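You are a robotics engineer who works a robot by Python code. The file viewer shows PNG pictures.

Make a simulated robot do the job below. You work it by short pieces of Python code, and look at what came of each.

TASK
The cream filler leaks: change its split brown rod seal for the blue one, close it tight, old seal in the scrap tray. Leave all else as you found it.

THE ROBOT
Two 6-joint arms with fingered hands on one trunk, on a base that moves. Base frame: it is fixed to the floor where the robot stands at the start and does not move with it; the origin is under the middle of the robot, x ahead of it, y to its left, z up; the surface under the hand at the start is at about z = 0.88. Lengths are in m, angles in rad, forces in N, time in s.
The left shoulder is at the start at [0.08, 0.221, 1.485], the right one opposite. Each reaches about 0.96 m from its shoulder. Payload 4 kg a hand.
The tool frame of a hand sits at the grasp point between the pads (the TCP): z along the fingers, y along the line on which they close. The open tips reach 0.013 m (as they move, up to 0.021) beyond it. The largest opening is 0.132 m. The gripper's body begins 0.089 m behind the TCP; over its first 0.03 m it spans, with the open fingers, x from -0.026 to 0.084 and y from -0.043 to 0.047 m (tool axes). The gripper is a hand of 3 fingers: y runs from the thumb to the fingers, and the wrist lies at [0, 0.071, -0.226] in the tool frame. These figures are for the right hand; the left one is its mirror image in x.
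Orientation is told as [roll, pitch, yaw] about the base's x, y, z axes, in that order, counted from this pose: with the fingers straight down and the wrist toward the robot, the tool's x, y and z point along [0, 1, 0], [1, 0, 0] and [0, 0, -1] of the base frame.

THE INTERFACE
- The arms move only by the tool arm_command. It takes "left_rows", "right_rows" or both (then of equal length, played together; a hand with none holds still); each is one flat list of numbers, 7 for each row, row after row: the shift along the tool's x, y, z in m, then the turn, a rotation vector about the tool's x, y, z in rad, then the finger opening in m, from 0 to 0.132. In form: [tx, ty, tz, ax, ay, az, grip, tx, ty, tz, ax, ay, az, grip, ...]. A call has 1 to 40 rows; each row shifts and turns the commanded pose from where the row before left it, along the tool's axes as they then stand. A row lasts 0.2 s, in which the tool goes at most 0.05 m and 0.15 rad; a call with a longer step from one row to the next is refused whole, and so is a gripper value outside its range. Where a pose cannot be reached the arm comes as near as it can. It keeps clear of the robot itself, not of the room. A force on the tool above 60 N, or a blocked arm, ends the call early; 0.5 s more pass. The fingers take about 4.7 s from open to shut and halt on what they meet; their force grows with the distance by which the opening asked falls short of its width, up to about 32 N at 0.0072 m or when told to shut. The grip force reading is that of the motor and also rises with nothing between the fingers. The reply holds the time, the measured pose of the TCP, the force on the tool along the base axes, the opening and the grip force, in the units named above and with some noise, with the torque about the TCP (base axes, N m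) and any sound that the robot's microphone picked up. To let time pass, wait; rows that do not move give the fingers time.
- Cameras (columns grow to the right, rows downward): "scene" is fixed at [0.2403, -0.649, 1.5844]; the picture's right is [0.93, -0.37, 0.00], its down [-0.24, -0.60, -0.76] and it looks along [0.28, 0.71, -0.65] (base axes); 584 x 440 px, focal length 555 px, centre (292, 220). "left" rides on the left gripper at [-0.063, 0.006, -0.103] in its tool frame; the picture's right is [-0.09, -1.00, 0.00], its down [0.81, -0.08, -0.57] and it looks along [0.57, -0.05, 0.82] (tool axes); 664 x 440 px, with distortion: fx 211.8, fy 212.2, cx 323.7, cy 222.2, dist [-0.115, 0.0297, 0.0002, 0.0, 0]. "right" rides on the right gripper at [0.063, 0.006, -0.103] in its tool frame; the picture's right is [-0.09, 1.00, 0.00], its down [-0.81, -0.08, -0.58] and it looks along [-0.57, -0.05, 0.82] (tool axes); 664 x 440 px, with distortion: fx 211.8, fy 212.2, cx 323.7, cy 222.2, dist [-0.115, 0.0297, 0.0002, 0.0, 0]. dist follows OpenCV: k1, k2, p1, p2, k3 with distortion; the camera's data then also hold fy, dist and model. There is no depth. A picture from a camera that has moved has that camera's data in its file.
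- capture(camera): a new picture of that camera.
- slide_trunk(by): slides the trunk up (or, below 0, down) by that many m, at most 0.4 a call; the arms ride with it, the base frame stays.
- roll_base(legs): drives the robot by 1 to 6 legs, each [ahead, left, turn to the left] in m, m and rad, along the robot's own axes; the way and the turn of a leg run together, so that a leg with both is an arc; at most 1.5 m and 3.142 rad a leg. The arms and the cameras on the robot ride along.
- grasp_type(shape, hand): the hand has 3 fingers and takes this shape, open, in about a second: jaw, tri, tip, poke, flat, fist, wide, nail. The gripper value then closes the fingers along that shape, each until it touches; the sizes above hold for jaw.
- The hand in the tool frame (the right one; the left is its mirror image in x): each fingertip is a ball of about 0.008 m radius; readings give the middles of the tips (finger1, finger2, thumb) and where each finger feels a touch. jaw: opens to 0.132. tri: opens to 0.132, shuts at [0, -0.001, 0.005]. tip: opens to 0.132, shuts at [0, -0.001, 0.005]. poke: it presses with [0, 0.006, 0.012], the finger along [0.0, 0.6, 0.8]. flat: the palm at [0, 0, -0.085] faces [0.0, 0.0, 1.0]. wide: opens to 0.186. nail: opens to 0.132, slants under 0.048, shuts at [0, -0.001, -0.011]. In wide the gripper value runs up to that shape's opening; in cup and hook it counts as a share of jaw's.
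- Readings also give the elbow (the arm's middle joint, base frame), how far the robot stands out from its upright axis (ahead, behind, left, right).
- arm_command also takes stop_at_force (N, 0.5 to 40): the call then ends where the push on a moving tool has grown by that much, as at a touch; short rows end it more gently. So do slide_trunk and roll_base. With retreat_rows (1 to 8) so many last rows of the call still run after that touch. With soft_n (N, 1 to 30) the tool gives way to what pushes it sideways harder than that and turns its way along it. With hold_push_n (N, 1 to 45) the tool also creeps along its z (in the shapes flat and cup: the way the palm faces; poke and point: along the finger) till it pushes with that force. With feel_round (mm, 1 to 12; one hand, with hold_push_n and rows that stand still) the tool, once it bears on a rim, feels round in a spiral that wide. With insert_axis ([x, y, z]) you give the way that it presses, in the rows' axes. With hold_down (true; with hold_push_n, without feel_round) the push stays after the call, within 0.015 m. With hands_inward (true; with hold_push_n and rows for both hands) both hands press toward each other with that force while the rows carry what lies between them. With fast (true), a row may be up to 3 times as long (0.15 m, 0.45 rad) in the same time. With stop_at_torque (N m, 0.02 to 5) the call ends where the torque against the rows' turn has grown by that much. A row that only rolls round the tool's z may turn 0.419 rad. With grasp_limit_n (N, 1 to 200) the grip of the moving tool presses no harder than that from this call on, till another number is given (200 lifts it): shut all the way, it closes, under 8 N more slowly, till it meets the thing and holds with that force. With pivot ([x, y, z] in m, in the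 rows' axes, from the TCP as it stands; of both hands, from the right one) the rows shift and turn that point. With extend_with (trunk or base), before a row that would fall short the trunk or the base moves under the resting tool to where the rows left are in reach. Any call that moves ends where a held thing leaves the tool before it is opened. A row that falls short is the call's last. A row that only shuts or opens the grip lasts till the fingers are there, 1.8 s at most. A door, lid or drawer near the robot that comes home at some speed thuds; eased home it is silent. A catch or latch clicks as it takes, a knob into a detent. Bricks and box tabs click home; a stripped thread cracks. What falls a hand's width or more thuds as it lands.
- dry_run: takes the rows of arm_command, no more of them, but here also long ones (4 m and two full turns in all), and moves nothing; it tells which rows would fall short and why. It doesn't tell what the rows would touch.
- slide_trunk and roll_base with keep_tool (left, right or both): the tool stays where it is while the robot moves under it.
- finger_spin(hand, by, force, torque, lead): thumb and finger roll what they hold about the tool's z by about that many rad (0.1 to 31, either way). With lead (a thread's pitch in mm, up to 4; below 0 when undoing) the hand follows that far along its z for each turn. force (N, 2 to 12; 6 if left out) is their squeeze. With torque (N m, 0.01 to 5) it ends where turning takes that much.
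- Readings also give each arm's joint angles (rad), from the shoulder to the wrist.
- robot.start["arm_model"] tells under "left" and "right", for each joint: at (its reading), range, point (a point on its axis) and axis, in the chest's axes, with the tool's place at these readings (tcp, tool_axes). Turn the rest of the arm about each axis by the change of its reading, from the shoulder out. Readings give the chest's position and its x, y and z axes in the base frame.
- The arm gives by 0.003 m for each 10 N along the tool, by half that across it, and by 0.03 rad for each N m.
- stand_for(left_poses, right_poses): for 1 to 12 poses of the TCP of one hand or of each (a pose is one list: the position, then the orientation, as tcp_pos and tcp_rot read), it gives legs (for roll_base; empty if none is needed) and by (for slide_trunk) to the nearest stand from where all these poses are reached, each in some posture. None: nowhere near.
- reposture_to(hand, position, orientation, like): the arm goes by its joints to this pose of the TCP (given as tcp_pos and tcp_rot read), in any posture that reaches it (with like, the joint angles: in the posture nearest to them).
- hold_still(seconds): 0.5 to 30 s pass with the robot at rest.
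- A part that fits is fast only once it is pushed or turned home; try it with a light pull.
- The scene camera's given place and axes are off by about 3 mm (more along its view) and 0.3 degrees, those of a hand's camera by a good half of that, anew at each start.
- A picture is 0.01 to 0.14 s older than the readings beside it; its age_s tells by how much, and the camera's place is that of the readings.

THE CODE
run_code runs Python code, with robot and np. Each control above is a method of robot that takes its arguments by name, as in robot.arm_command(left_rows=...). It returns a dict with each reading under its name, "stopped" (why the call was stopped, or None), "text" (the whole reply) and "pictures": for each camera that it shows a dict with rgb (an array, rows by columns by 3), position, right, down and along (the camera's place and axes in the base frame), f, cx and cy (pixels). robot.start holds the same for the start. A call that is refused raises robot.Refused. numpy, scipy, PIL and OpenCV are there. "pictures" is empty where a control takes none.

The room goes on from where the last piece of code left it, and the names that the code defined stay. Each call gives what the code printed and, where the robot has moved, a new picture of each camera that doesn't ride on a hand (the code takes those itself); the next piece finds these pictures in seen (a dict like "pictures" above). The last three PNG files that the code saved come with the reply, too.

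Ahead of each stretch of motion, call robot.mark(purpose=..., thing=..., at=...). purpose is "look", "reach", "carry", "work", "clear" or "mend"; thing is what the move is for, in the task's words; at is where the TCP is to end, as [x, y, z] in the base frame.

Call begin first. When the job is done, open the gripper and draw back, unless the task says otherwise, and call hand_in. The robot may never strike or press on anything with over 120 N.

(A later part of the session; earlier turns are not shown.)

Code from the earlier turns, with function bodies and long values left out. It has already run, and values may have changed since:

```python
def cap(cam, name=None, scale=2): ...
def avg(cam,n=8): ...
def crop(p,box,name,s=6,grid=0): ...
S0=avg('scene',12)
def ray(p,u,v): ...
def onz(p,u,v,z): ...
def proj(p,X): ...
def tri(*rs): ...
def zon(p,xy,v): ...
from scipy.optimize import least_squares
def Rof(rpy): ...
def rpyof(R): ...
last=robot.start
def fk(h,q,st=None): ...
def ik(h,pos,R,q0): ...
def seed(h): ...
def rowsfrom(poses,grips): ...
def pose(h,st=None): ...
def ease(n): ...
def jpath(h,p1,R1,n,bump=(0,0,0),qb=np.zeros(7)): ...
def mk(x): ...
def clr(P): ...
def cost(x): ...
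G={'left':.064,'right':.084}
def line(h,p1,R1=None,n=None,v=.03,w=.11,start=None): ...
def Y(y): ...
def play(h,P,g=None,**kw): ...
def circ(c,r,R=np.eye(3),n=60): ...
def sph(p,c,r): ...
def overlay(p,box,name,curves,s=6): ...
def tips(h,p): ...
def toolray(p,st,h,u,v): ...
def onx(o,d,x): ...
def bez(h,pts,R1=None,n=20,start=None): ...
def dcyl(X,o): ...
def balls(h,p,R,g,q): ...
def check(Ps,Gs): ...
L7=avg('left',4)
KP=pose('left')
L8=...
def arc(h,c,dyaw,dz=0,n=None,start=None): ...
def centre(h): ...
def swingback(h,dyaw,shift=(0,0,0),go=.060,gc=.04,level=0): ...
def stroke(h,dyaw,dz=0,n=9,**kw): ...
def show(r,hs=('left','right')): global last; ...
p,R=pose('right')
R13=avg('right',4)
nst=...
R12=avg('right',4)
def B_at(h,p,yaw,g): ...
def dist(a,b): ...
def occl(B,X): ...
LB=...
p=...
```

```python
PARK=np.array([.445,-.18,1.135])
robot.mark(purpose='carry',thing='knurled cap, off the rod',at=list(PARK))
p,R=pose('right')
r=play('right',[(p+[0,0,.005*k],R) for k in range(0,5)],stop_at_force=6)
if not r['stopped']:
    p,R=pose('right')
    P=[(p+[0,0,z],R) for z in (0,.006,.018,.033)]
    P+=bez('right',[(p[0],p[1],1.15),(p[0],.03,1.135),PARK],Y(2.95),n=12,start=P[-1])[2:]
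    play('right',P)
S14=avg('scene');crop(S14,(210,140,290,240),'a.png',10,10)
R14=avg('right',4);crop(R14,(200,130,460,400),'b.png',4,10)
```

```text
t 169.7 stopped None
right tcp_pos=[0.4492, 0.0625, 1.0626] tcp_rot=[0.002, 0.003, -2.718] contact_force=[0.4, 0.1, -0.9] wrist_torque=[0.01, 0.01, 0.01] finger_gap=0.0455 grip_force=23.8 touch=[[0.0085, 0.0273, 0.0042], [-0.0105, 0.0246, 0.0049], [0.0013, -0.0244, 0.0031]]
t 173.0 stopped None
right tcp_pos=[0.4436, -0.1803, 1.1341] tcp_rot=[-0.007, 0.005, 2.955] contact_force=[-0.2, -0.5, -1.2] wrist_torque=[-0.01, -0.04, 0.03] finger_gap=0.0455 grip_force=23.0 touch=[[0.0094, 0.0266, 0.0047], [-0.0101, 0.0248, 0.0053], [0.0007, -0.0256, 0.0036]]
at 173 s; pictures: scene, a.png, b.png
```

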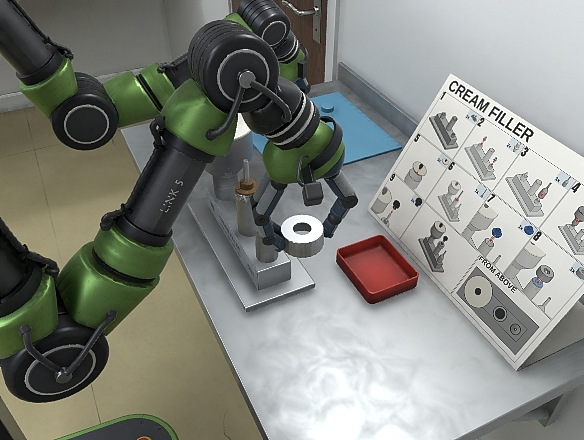

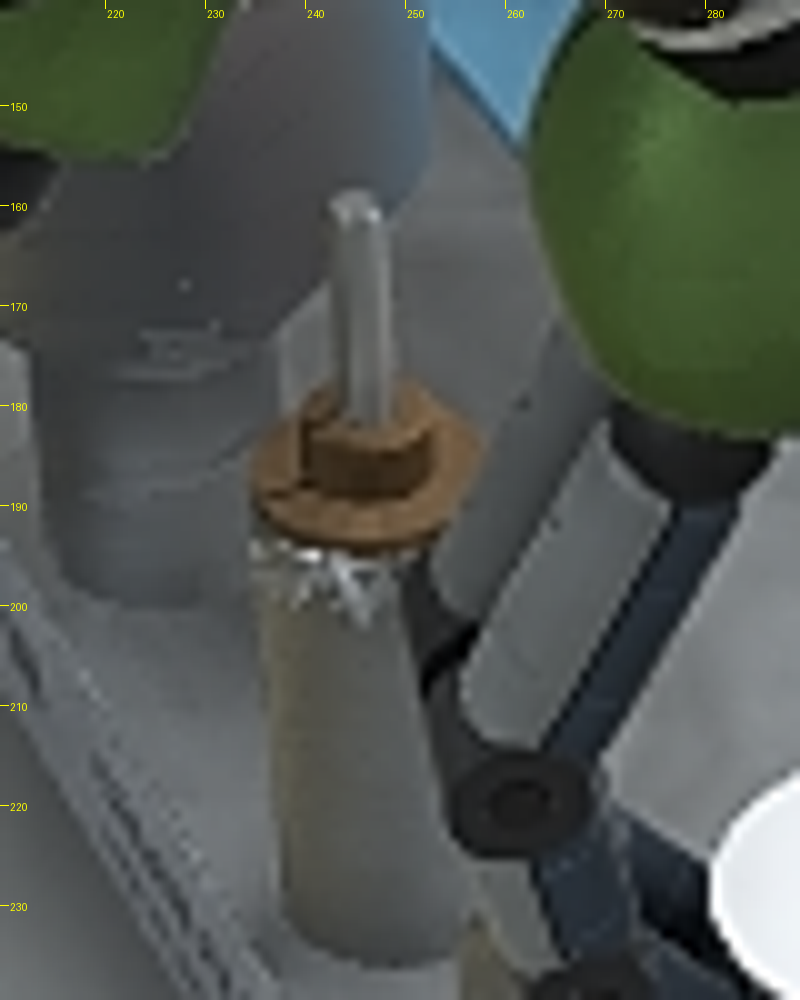

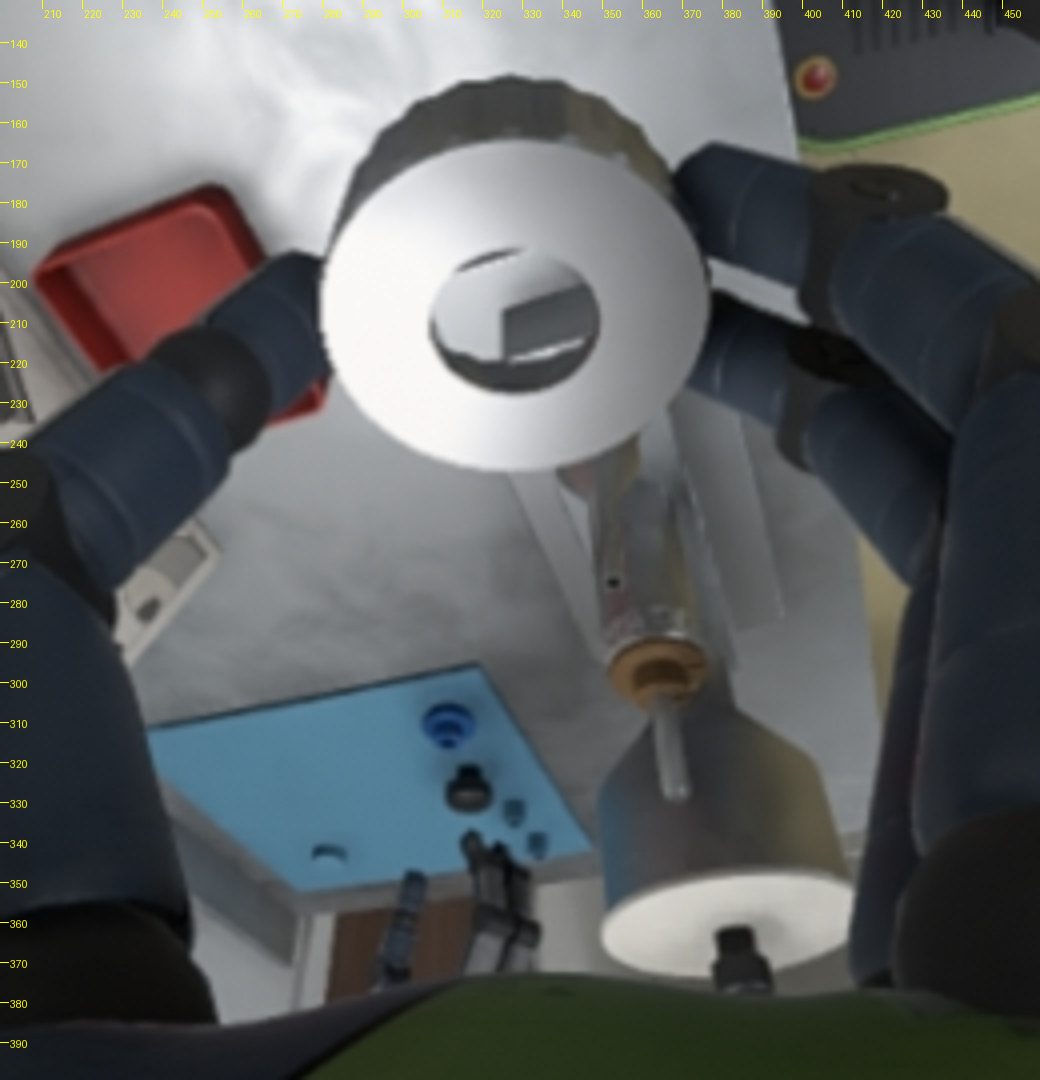

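```python
AX=np.array([.4483,.0633])
PL=bez('left',[(.6,.2,1.12),(.53,.06,1.14),(*AX,1.17),(*AX,1.058)],Y(-2.9),n=20)
gl=np.linspace(.052,.030,20)
check(dict(left=PL),dict(left=gl))
robot.mark(purpose='reach',thing='split brown rod seal',at=[*AX,1.044])
play('left',PL,gl)
L15=avg('left',4);st15=last
overlay(L15,(230,120,410,280),'a.png',tips('left',L15)+[circ([*AX,1.086],.004),circ([*AX,1.0315],.0195),circ([*AX,1.043],.011)])
S15=avg('scene');overlay(S15,(210,140,290,220),'b.png',tips('left',S15)+[circ([*AX,1.086],.004),circ([*AX,1.0315],.0195),circ([*AX,1.043],.011)],12)
```

```text
left ik 0.0 {'hopper': 0.025, 'hknob': 0.028, 'rod': 0.01, 'cap': 0.009, 'nozzle': 0.049} card 0.256
between arms 0.096
every row is in reach
left 
t 177.4 stopped None
left tcp_pos=[0.4486, 0.0624, 1.0577] tcp_rot=[0.0, 0.0, -2.901] contact_force=[-0.8, 0.2, 0.9] wrist_torque=[0.01, 0.0, -0.01] finger_gap=0.0317 grip_force=0.0
at 177 s; pictures: scene, a.png, b.png
```

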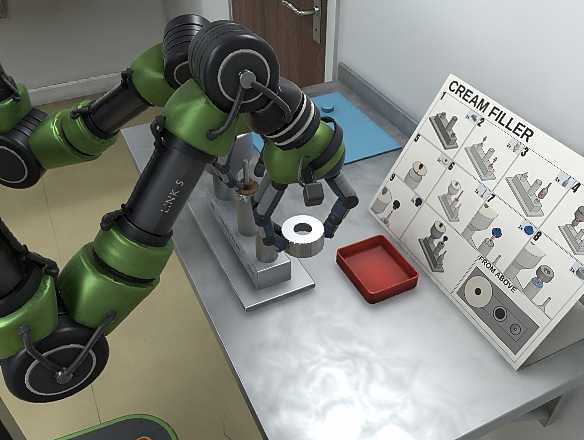

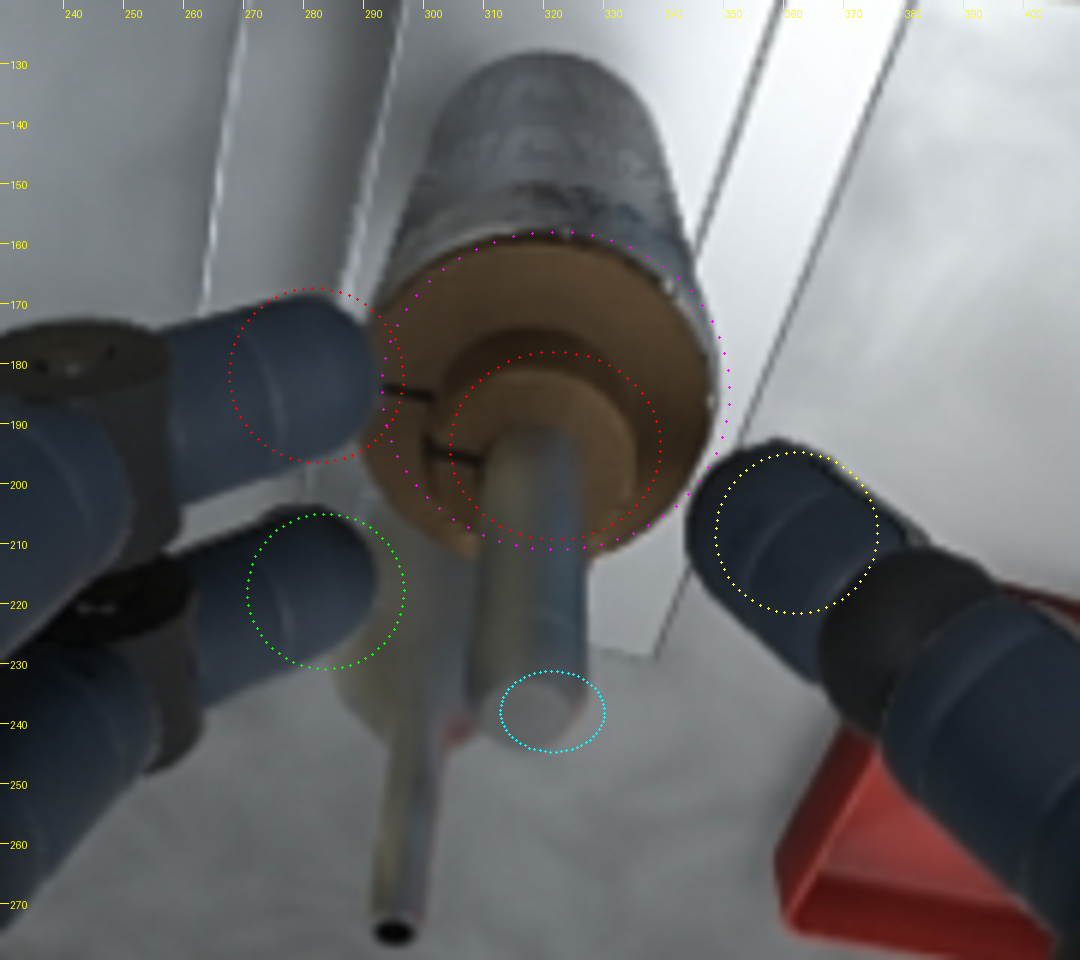

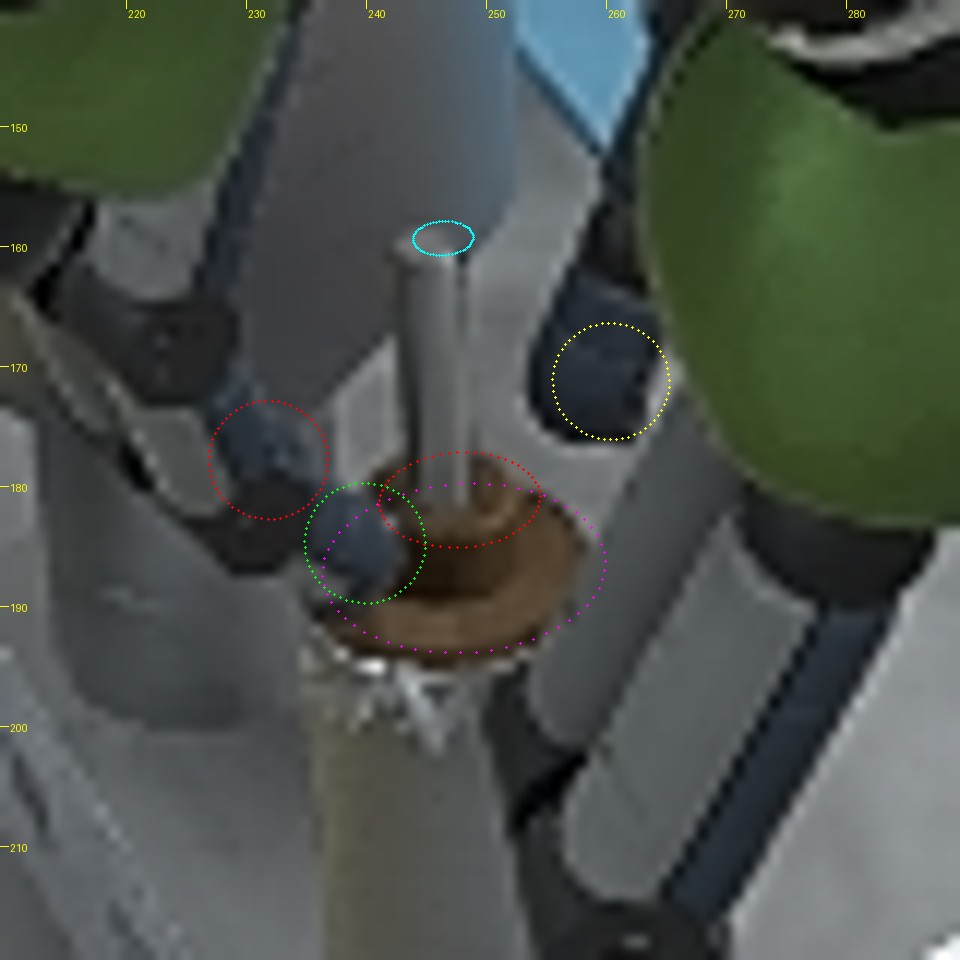

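```python
p,R=pose('left')
r=play('left',[(p-[0,0,z],R) for z in [0,.003,.006,.008,.01,.011,.012,.013,.014,.015,.016]],stop_at_force=2)
L16=avg('left',4);crop(L16,(230,120,410,280),'a.png',6,10)
R16=avg('right',4);crop(R16,(330,270,410,340),'b.png',12,10)
```

```text
t 180.2 stopped stopped in row 10 (left hand): the force on the tool changed by as much as was asked; the commanded pose now lies on the row's line, as far along as the tool got
left tcp_pos=[0.4478, 0.0619, 1.0443] tcp_rot=[0.002, 0.002, -2.901] contact_force=[0.5, 0.1, 1.4] wrist_torque=[0.0, 0.02, 0.02] finger_gap=0.0298 grip_force=0.0 touch=[None, None, [0.0012, -0.0199, 0.0112]]
at 180 s; pictures: scene, a.png, b.png
```

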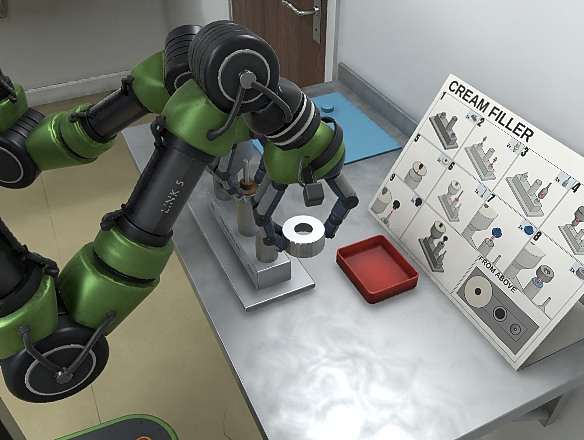

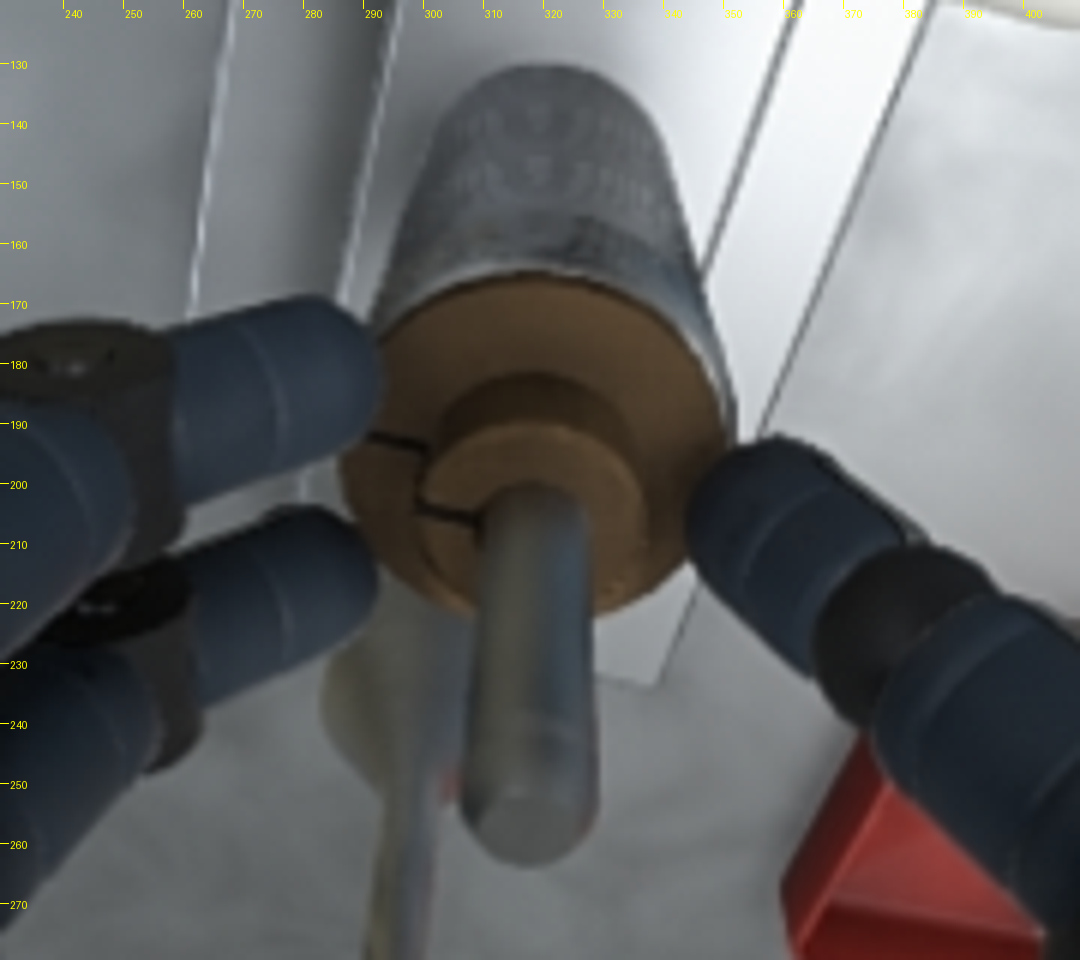

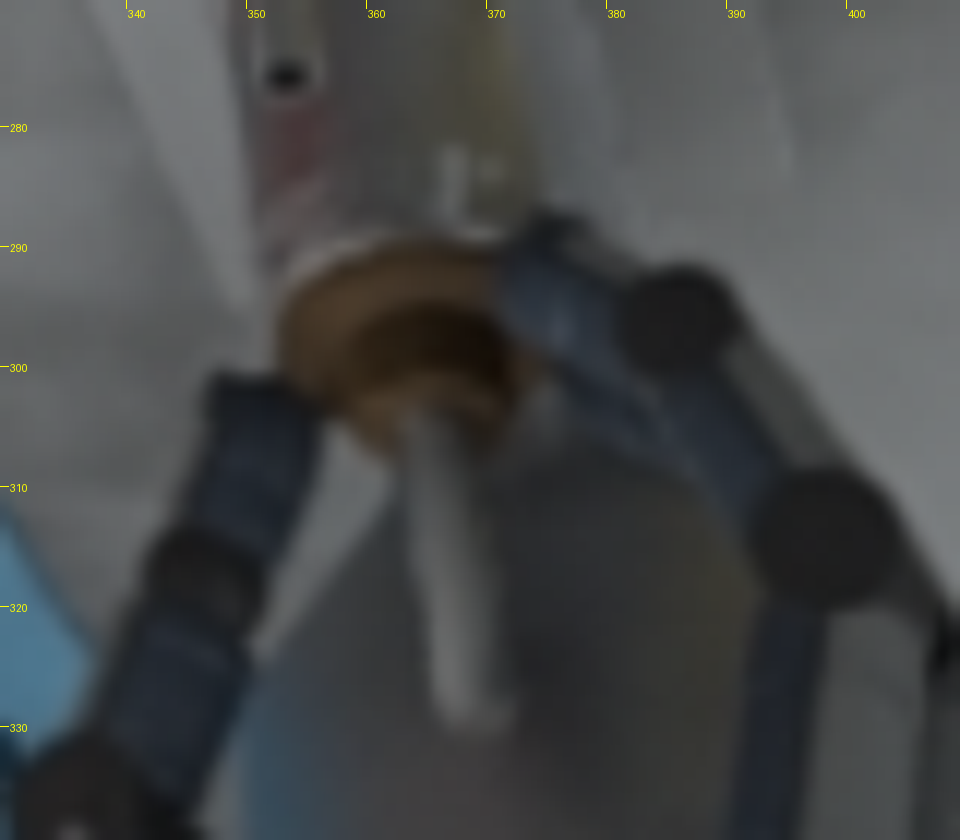

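```python
p,R=pose('left')
r=play('left',[(p,R)]+[(p+[0,0,.0015],R)]*6,[.028,.023,.018,.012,.008,.008],grasp_limit_n=22)
print(r['left_fingertips'])
L17=avg('left',4);crop(L17,(230,120,410,280),'a.png',6,10);st17=last
```

```text
t 182.1 stopped None
left tcp_pos=[0.4478, 0.0605, 1.0453] tcp_rot=[0.0, 0.0, -2.901] contact_force=[0.8, 1.0, 2.9] mean force=[0.46, 0.61, 2.44] wrist_torque=[0.02, 0.01, 0.03] finger_gap=0.0251 grip_force=16.0 touch=[[-0.0077, 0.0193, 0.0131], [0.0068, 0.0181, 0.0134], [0.0016, -0.0184, 0.0115]]
[[-0.0128, 0.0201, 0.0045], [0.0125, 0.0194, 0.0044], [0.0005, -0.019, 0.004]]
at 182 s; pictures: scene, a.png
```

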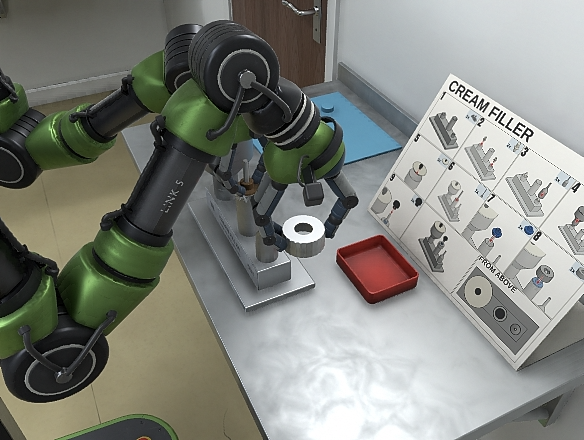

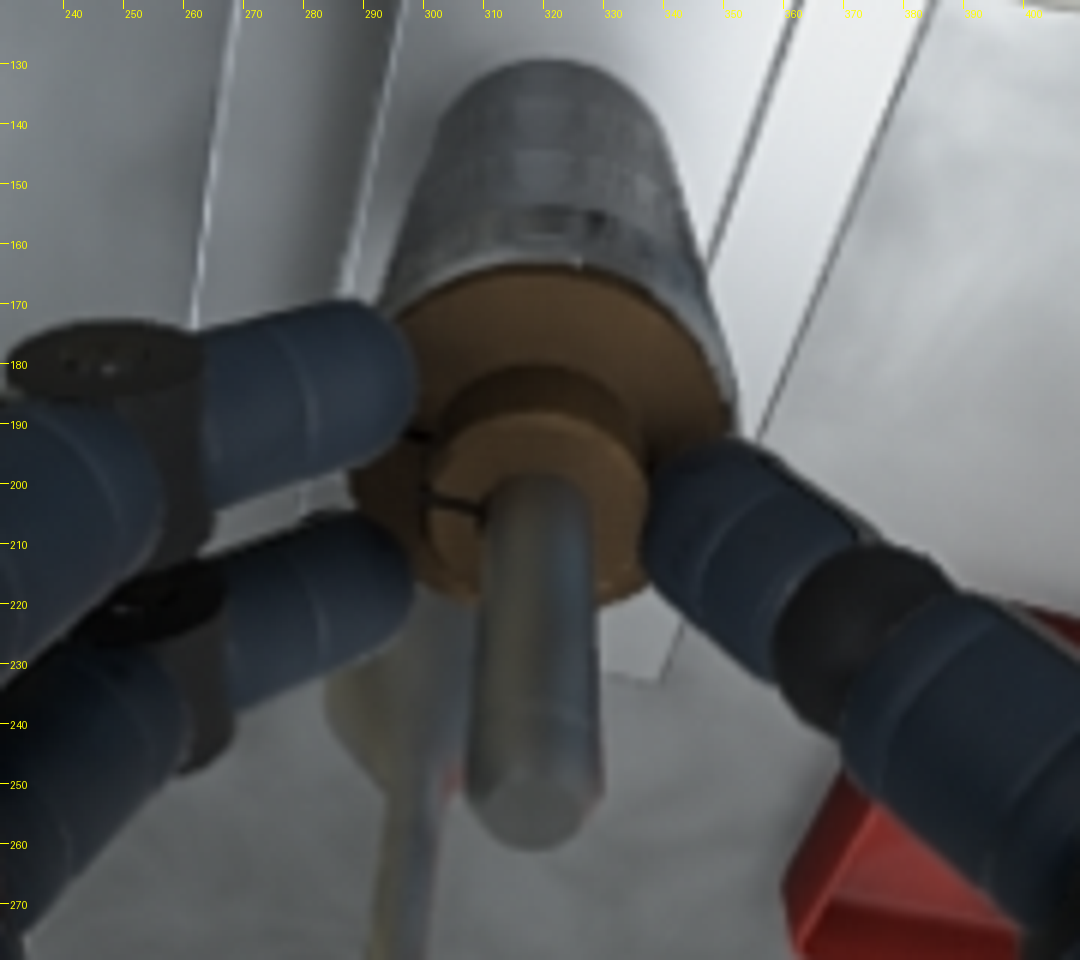

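```python
p,R=pose('left')
r=play('left',[(p,R),(p,R)]+[(p+[0,.0008,.002],R)]*6,[.027,.027,.022,.017,.012,.008,.008])
print(r['left_fingertips'])
L17=avg('left',4);crop(L17,(230,120,410,280),'a.png',6,10);st17=last
```

```text
t 184.2 stopped None
left tcp_pos=[0.4472, 0.0628, 1.0475] tcp_rot=[0.002, 0.0, -2.901] contact_force=[0.1, -1.0, -0.1] mean force=[0.86, -0.42, -0.11] wrist_torque=[-0.04, -0.04, 0.04] finger_gap=0.0237 grip_force=22.3 touch=[[-0.0065, 0.0195, 0.0143], [0.0073, 0.0182, 0.0142], [0.0024, -0.0192, 0.0129]]
[[-0.0128, 0.0201, 0.0045], [0.0125, 0.0194, 0.0044], [0.0, -0.018, 0.0031]]
at 184 s; pictures: scene, a.png
```

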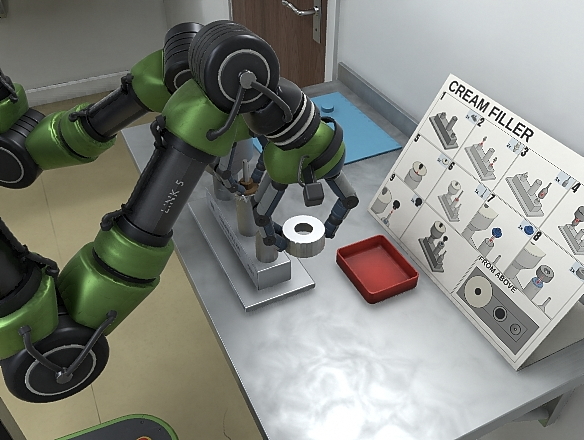

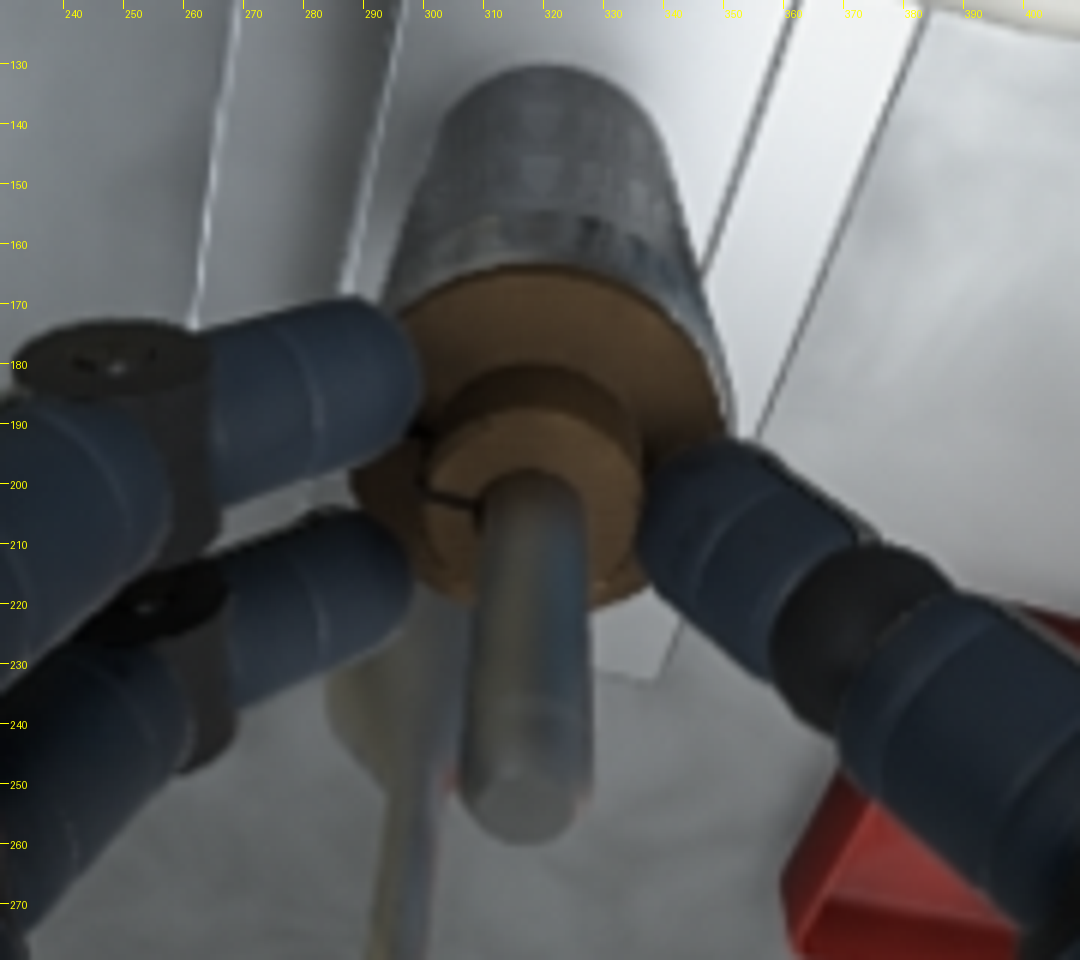

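```python
robot.mark(purpose='work',thing='split brown rod seal, pull out',at=[.4475,.0625,1.063])
p,R=pose('left')
r=play('left',[(p+[0,0,z],R) for z in [0,.0015,.003,.005,.007,.01,.013,.015,.015,.015]],stop_at_force=20)
print(r['left_fingertips'])
L18=avg('left',4);crop(L18,(230,120,410,280),'a.png',6,10)
R18=avg('right',4);R18['rgb']=np.clip(R18['rgb']*1.7,0,255).astype(np.uint8);crop(R18,(330,270,410,340),'b.png',12,10)
S18=avg('scene');crop(S18,(210,140,290,220),'c.png',10,10)
```

```text
t 186.2 stopped None
left tcp_pos=[0.4482, 0.0633, 1.0602] tcp_rot=[0.002, 0.0, -2.901] contact_force=[-0.5, 1.0, -0.7] mean force=[0.03, -0.18, -0.13] wrist_torque=[-0.01, 0.01, 0.03] finger_gap=0.0236 grip_force=21.7 touch=[[-0.007, 0.0194, 0.0139], [0.007, 0.0191, 0.0147], [0.0021, -0.0189, 0.0127]]
[[-0.0118, 0.0196, 0.0058], [0.0125, 0.0194, 0.0044], [0.0, -0.018, 0.0031]]
at 186 s; pictures: scene, a.png, b.png, c.png
```

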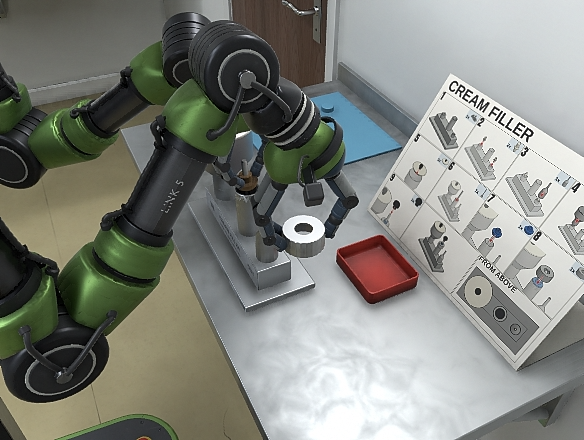

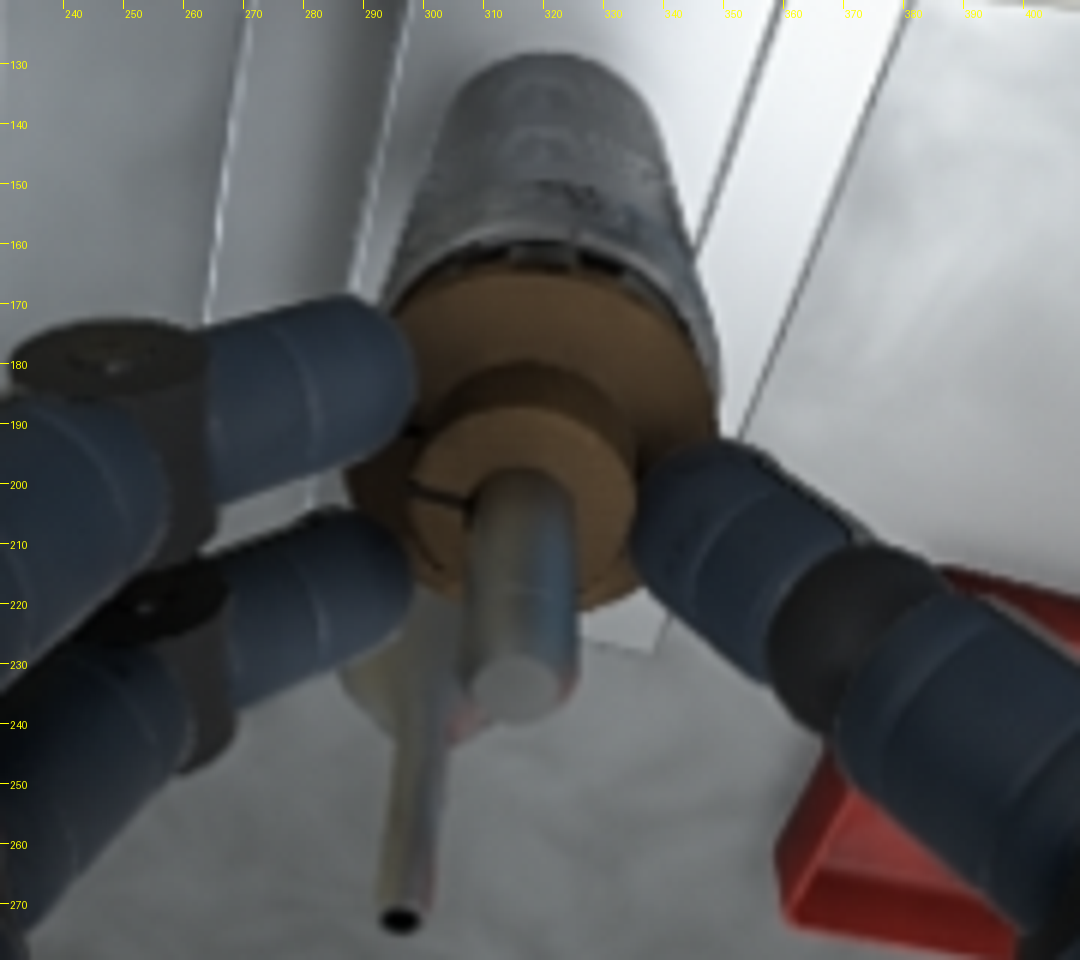

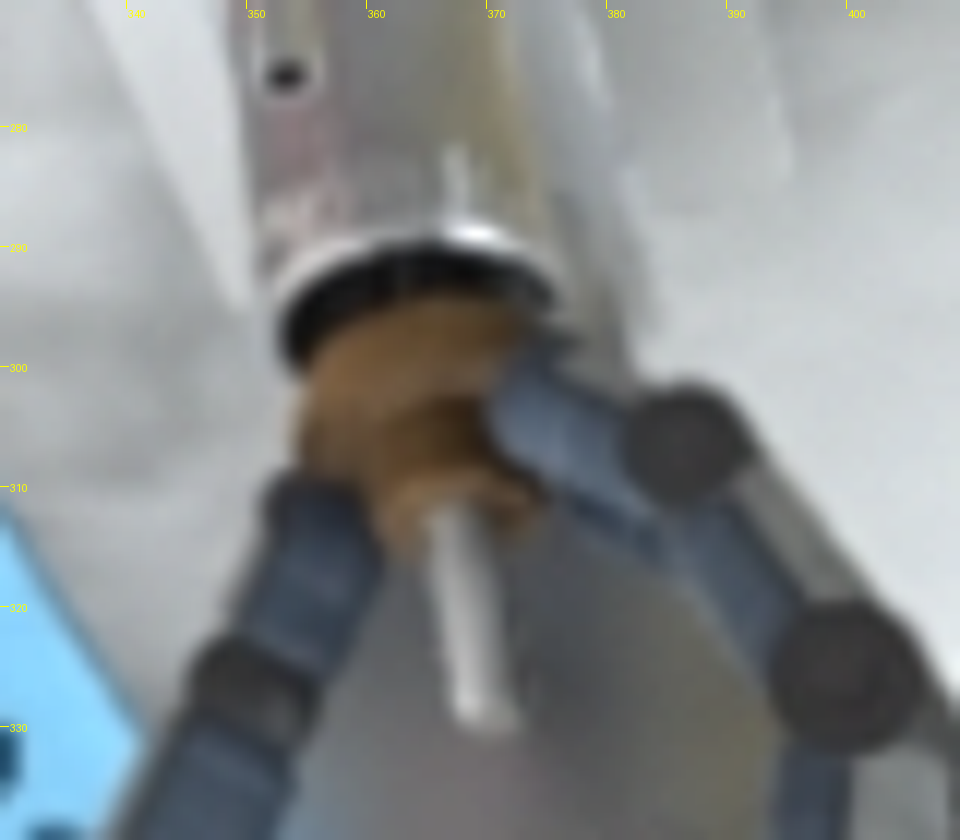

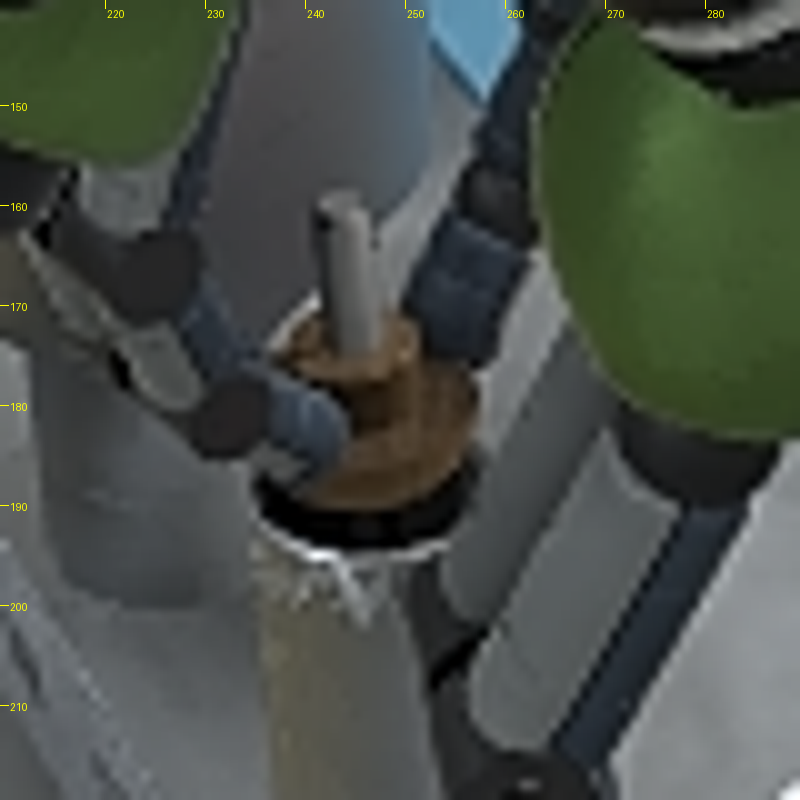

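```python
TRAY=np.array([.637,-.072])
robot.mark(purpose='carry',thing='old seal, to the scrap tray',at=[*TRAY,.91])
p,R=pose('left')
r=play('left',[(p+[.0015*min(z/.01,1),0,z],R) for z in [0,.004,.01,.018,.027,.036,.045,.054,.06]])
L19=avg('left',2);crop(L19,(230,120,410,280),'a.png',5,10)
if r['stopped'] is None and abs(r['left_contact_force'][2])<1.3 and r['left_finger_gap']>.012:
    PL=bez('left',[(.5,.055,1.135),(*TRAY,1.1),(*TRAY,.945)],Y(-3.15),n=18)
    check(dict(left=PL),dict(left=[G['left']]*18))
    play('left',PL)
    L20=avg('left',4);crop(L20,(130,40,530,340),'b.png',3,20)
```

```text
t 188.4 stopped None
left tcp_pos=[0.4495, 0.0638, 1.1213] tcp_rot=[0.002, 0.0, -2.901] contact_force=[0.3, 0.3, -0.3] wrist_torque=[-0.01, -0.02, 0.01] finger_gap=0.02 grip_force=21.9 touch=[[-0.0069, 0.0097, 0.0027], [0.0093, 0.0129, 0.0035], [0.0001, -0.0071, 0.0016]]
left ik 0.0 {'hopper': 0.046, 'hknob': 0.082, 'rod': 0.022, 'cap': 0.073, 'nozzle': 0.065} card 0.073
between arms 0.049
every row is in reach
left 
t 192.5 stopped None
left tcp_pos=[0.6369, -0.0739, 0.9444] tcp_rot=[-0.005, -0.003, 3.135] contact_force=[-0.1, 0.4, 0.2] wrist_torque=[0.0, 0.0, 0.03] finger_gap=0.0193 grip_force=22.2 touch=[[-0.0071, 0.0086, 0.0032], [0.0088, 0.0118, 0.0042], [0.0005, -0.0067, 0.0022]]
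at 193 s; pictures: scene, a.png, b.png
```

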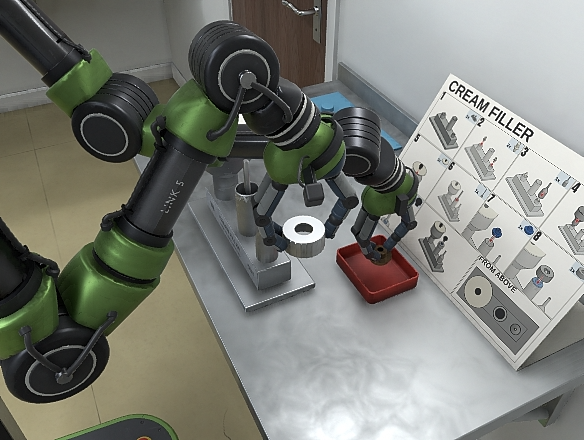

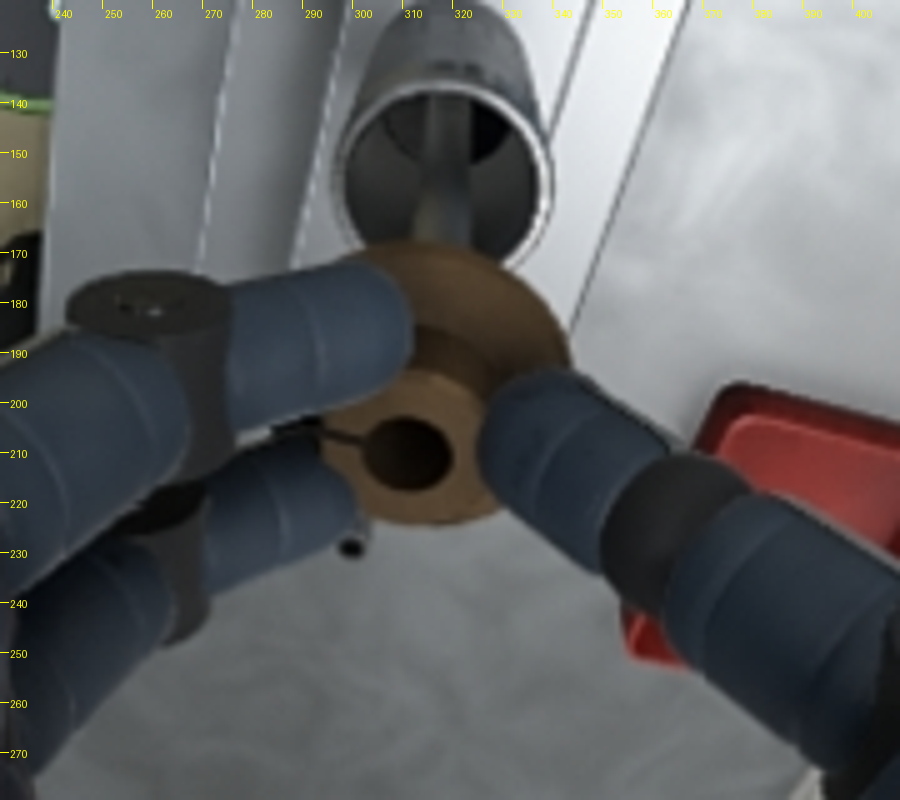

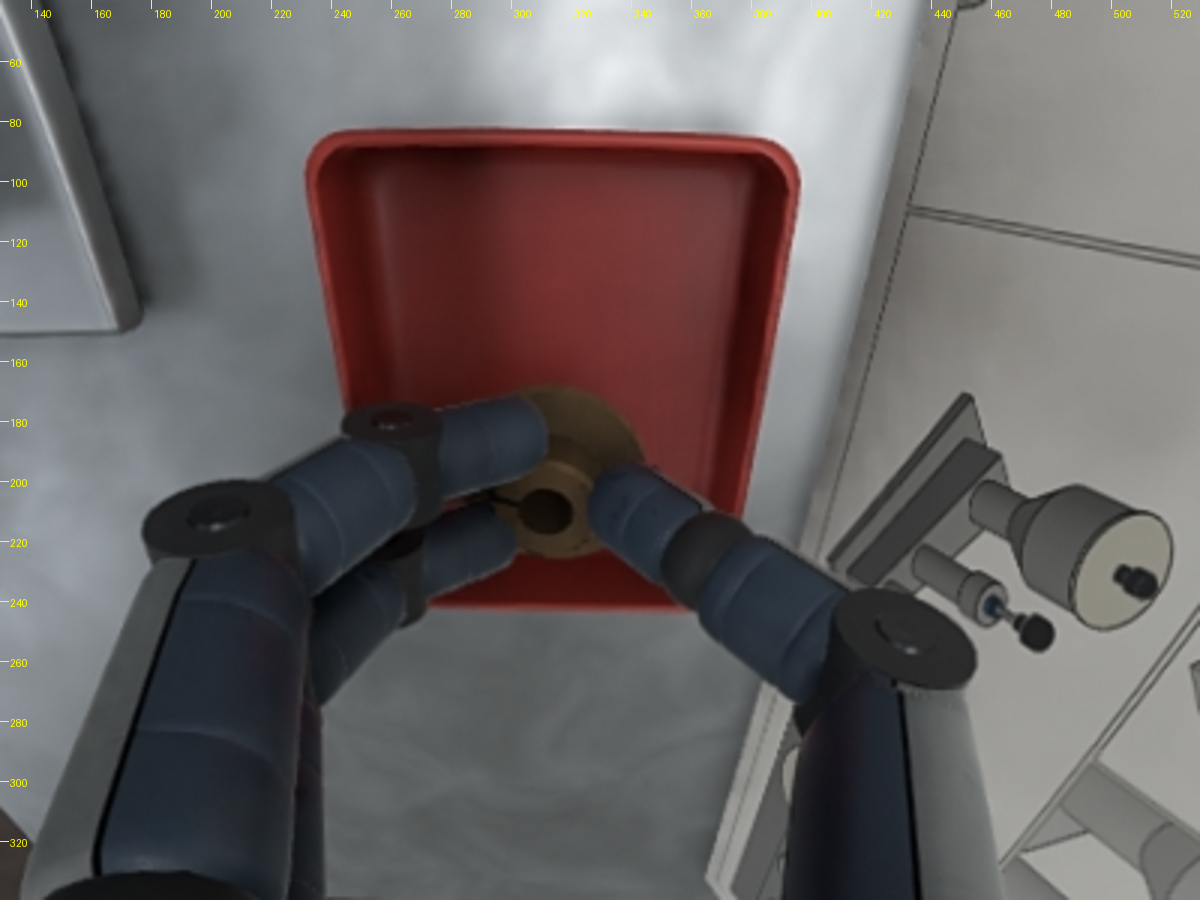

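```python
p,R=pose('left')
r=play('left',[(p-[0,0,z],R) for z in [0,.005,.01,.015,.02,.025,.029,.032,.034,.036,.038,.04,.042]],stop_at_force=2.5)
L21=avg('left',4);crop(L21,(130,40,530,340),'b.png',3,20)
crop(L8,(285,135,350,190),'a.png',14,5)
```

```text
t 195.2 stopped stopped in row 11 (left hand): the force on the tool changed by as much as was asked; the commanded pose now lies on the row's line, as far along as the tool got
left tcp_pos=[0.636, -0.0736, 0.9094] tcp_rot=[-0.003, -0.003, 3.135] contact_force=[0.4, -0.2, 0.1] wrist_torque=[-0.01, 0.03, -0.01] finger_gap=0.0194 grip_force=22.5 touch=[[-0.0069, 0.0095, 0.0032], [0.0094, 0.0113, 0.0041], [-0.0006, -0.0072, 0.002]]
at 195 s; pictures: scene, b.png, a.png
```

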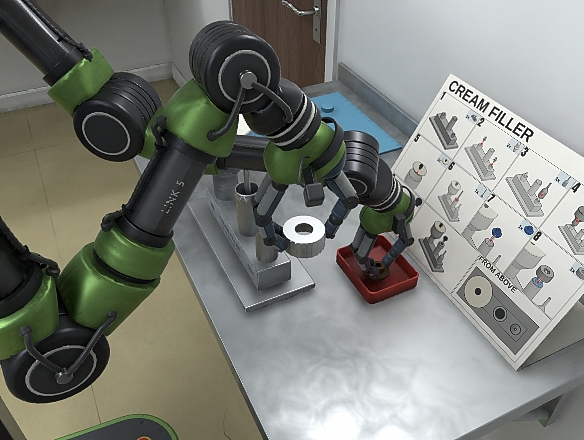

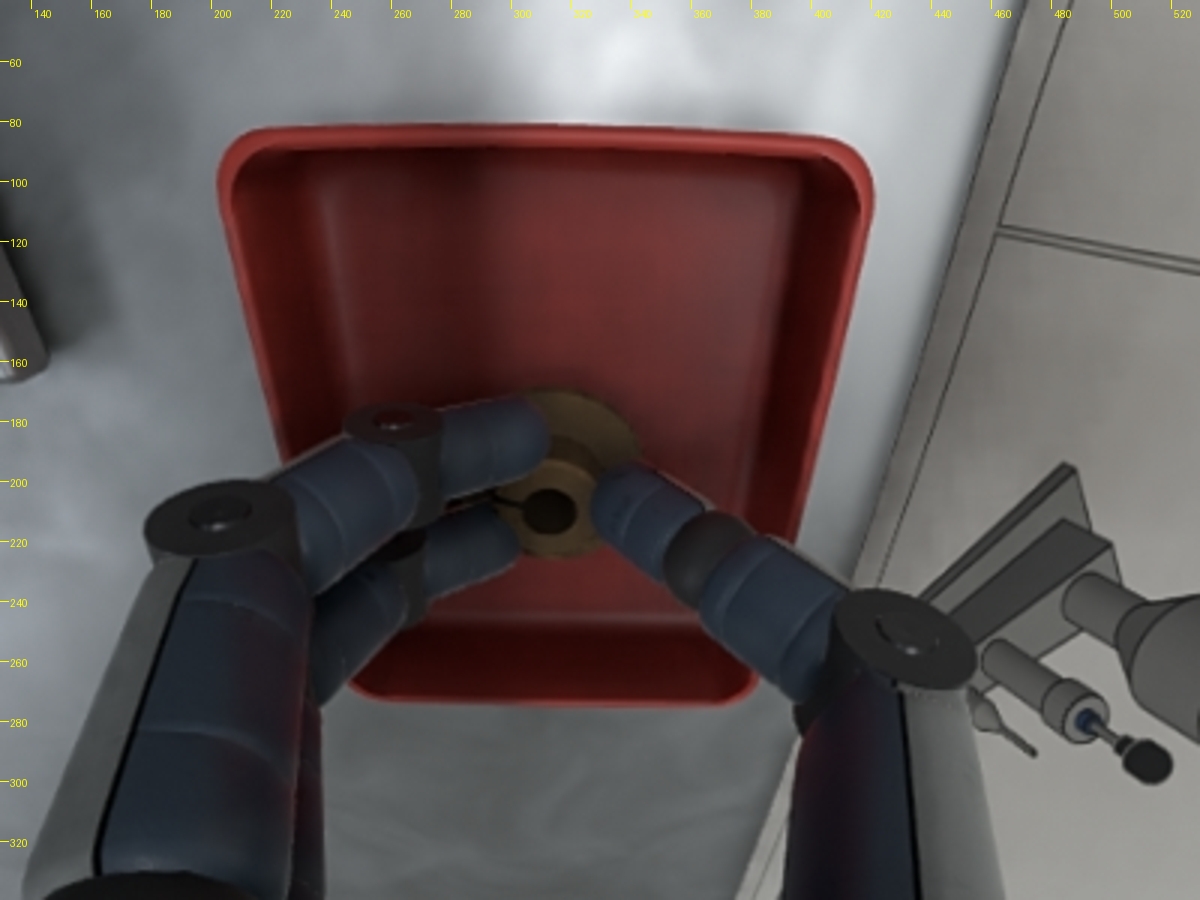

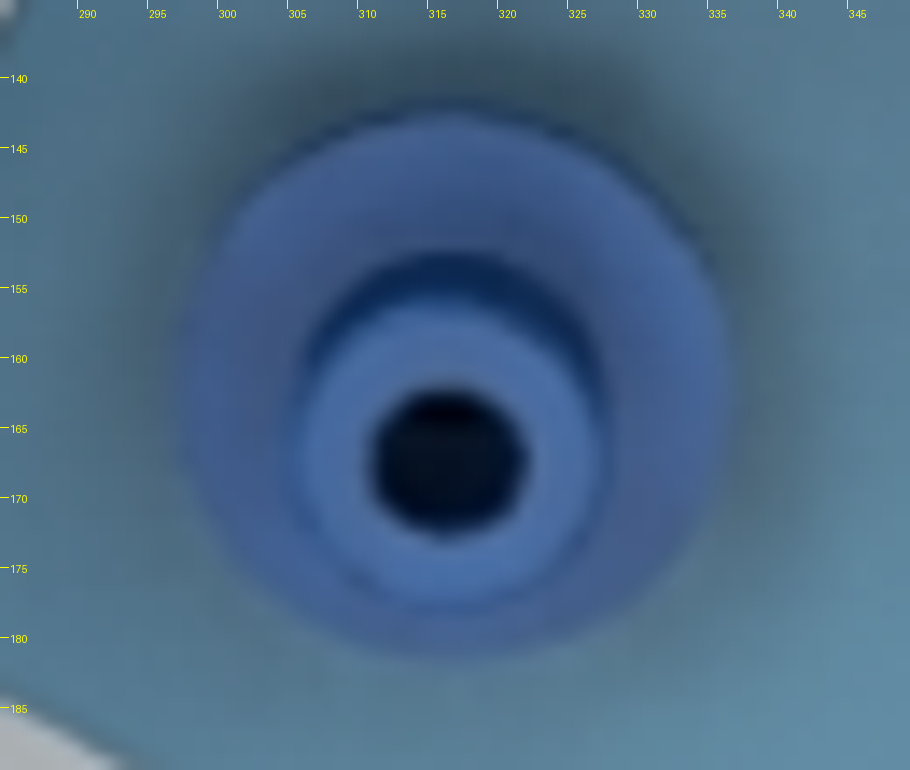

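```python
q,R=pose('left',st17)
C=proj(L17,circ(q+R@[.0003,.0003,.013],.0195));print(C.min(0),C.max(0))
def fixL(p):
    p=dict(p);p['position']=p['position']+.002*p['right']-.0005*p['down'];return p
C=proj(fixL(L17),circ(q+R@[.0003,.0003,.013],.0195));print(C.min(0),C.max(0))
def fitbox(p,box,r,z=None,R=np.eye(3)):
    o,d=ray(p,(box[0]+box[2])/2,(box[1]+box[3])/2);x0=o+d*2*r*p['f']/(box[2]-box[0])
    def f(x):
        C=proj(p,circ([x[0],x[1],x[2] if z is None else z],r,R,n=200));return np.r_[C.min(0),C.max(0)]-box
    s=least_squares(f,x0);return s.x,s.fun
print(fitbox(fixL(L8),[296.6,142.7,336.8,181.7],.0195))
print(fitbox(fixL(L8),[296.6,142.7,336.8,181.7],.0195,.895))
print(tri(ray(fixL(L8),316.5,167.5),ray(fixL(L7),240,270.5)),tri(ray(fixL(L8),316.5,167.5),ray(S0,290.4+1.2,155.3)))
print('knob',fitbox(fixL(L8),[361,73.5,407,122.5],.019,.914),KP[0])
BS=np.array([.616,.294])
PL=bez('left',[(.636,-.074,1.03),(.625,.1,1.03),(*BS,1.02),(*BS,.925)],Y(-2.6),n=22)
check(dict(left=PL),dict(left=[.04]*22))
check(dict(left=PL+[(np.array([*BS,.9]),Y(-2.6))]),dict(left=[.04]*23))
```

```text
[291.6746 166.9934] [354.4413 222.6739]
[288.4641 167.8586] [351.2252 223.4175]
(array([0.615 , 0.2891, 0.9047]), array([-0.0292,  0.0289,  0.0291, -0.0315]))
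(array([0.6166, 0.2864, 0.9099]), array([ 0.8931,  0.7923, -0.8902, -1.0371]))
(array([0.6173, 0.287 , 0.9098]), [0.0008853825392192802, 0.0008853825392194288]) (array([0.6159, 0.2881, 0.9136]), [0.0002084695722245342, 0.00020846957222471352])
knob (array([0.6256, 0.3683, 0.9351]), array([-0.333 , -0.9634,  0.3498,  1.1928])) [0.6259 0.368  0.9132]
left ik 0.0 {'hopper': -0.01, 'hknob': 0.002, 'rod': 0.027, 'cap': 0.062, 'nozzle': 0.046} card 0.046
between arms 0.067
every row is in reach
left 
left ik 0.0 {'hopper': -0.024, 'hknob': 0.002, 'rod': 0.027, 'cap': 0.062, 'nozzle': 0.046} card 0.046
between arms 0.067
every row is in reach
left
at 195 s; pictures: scene
```

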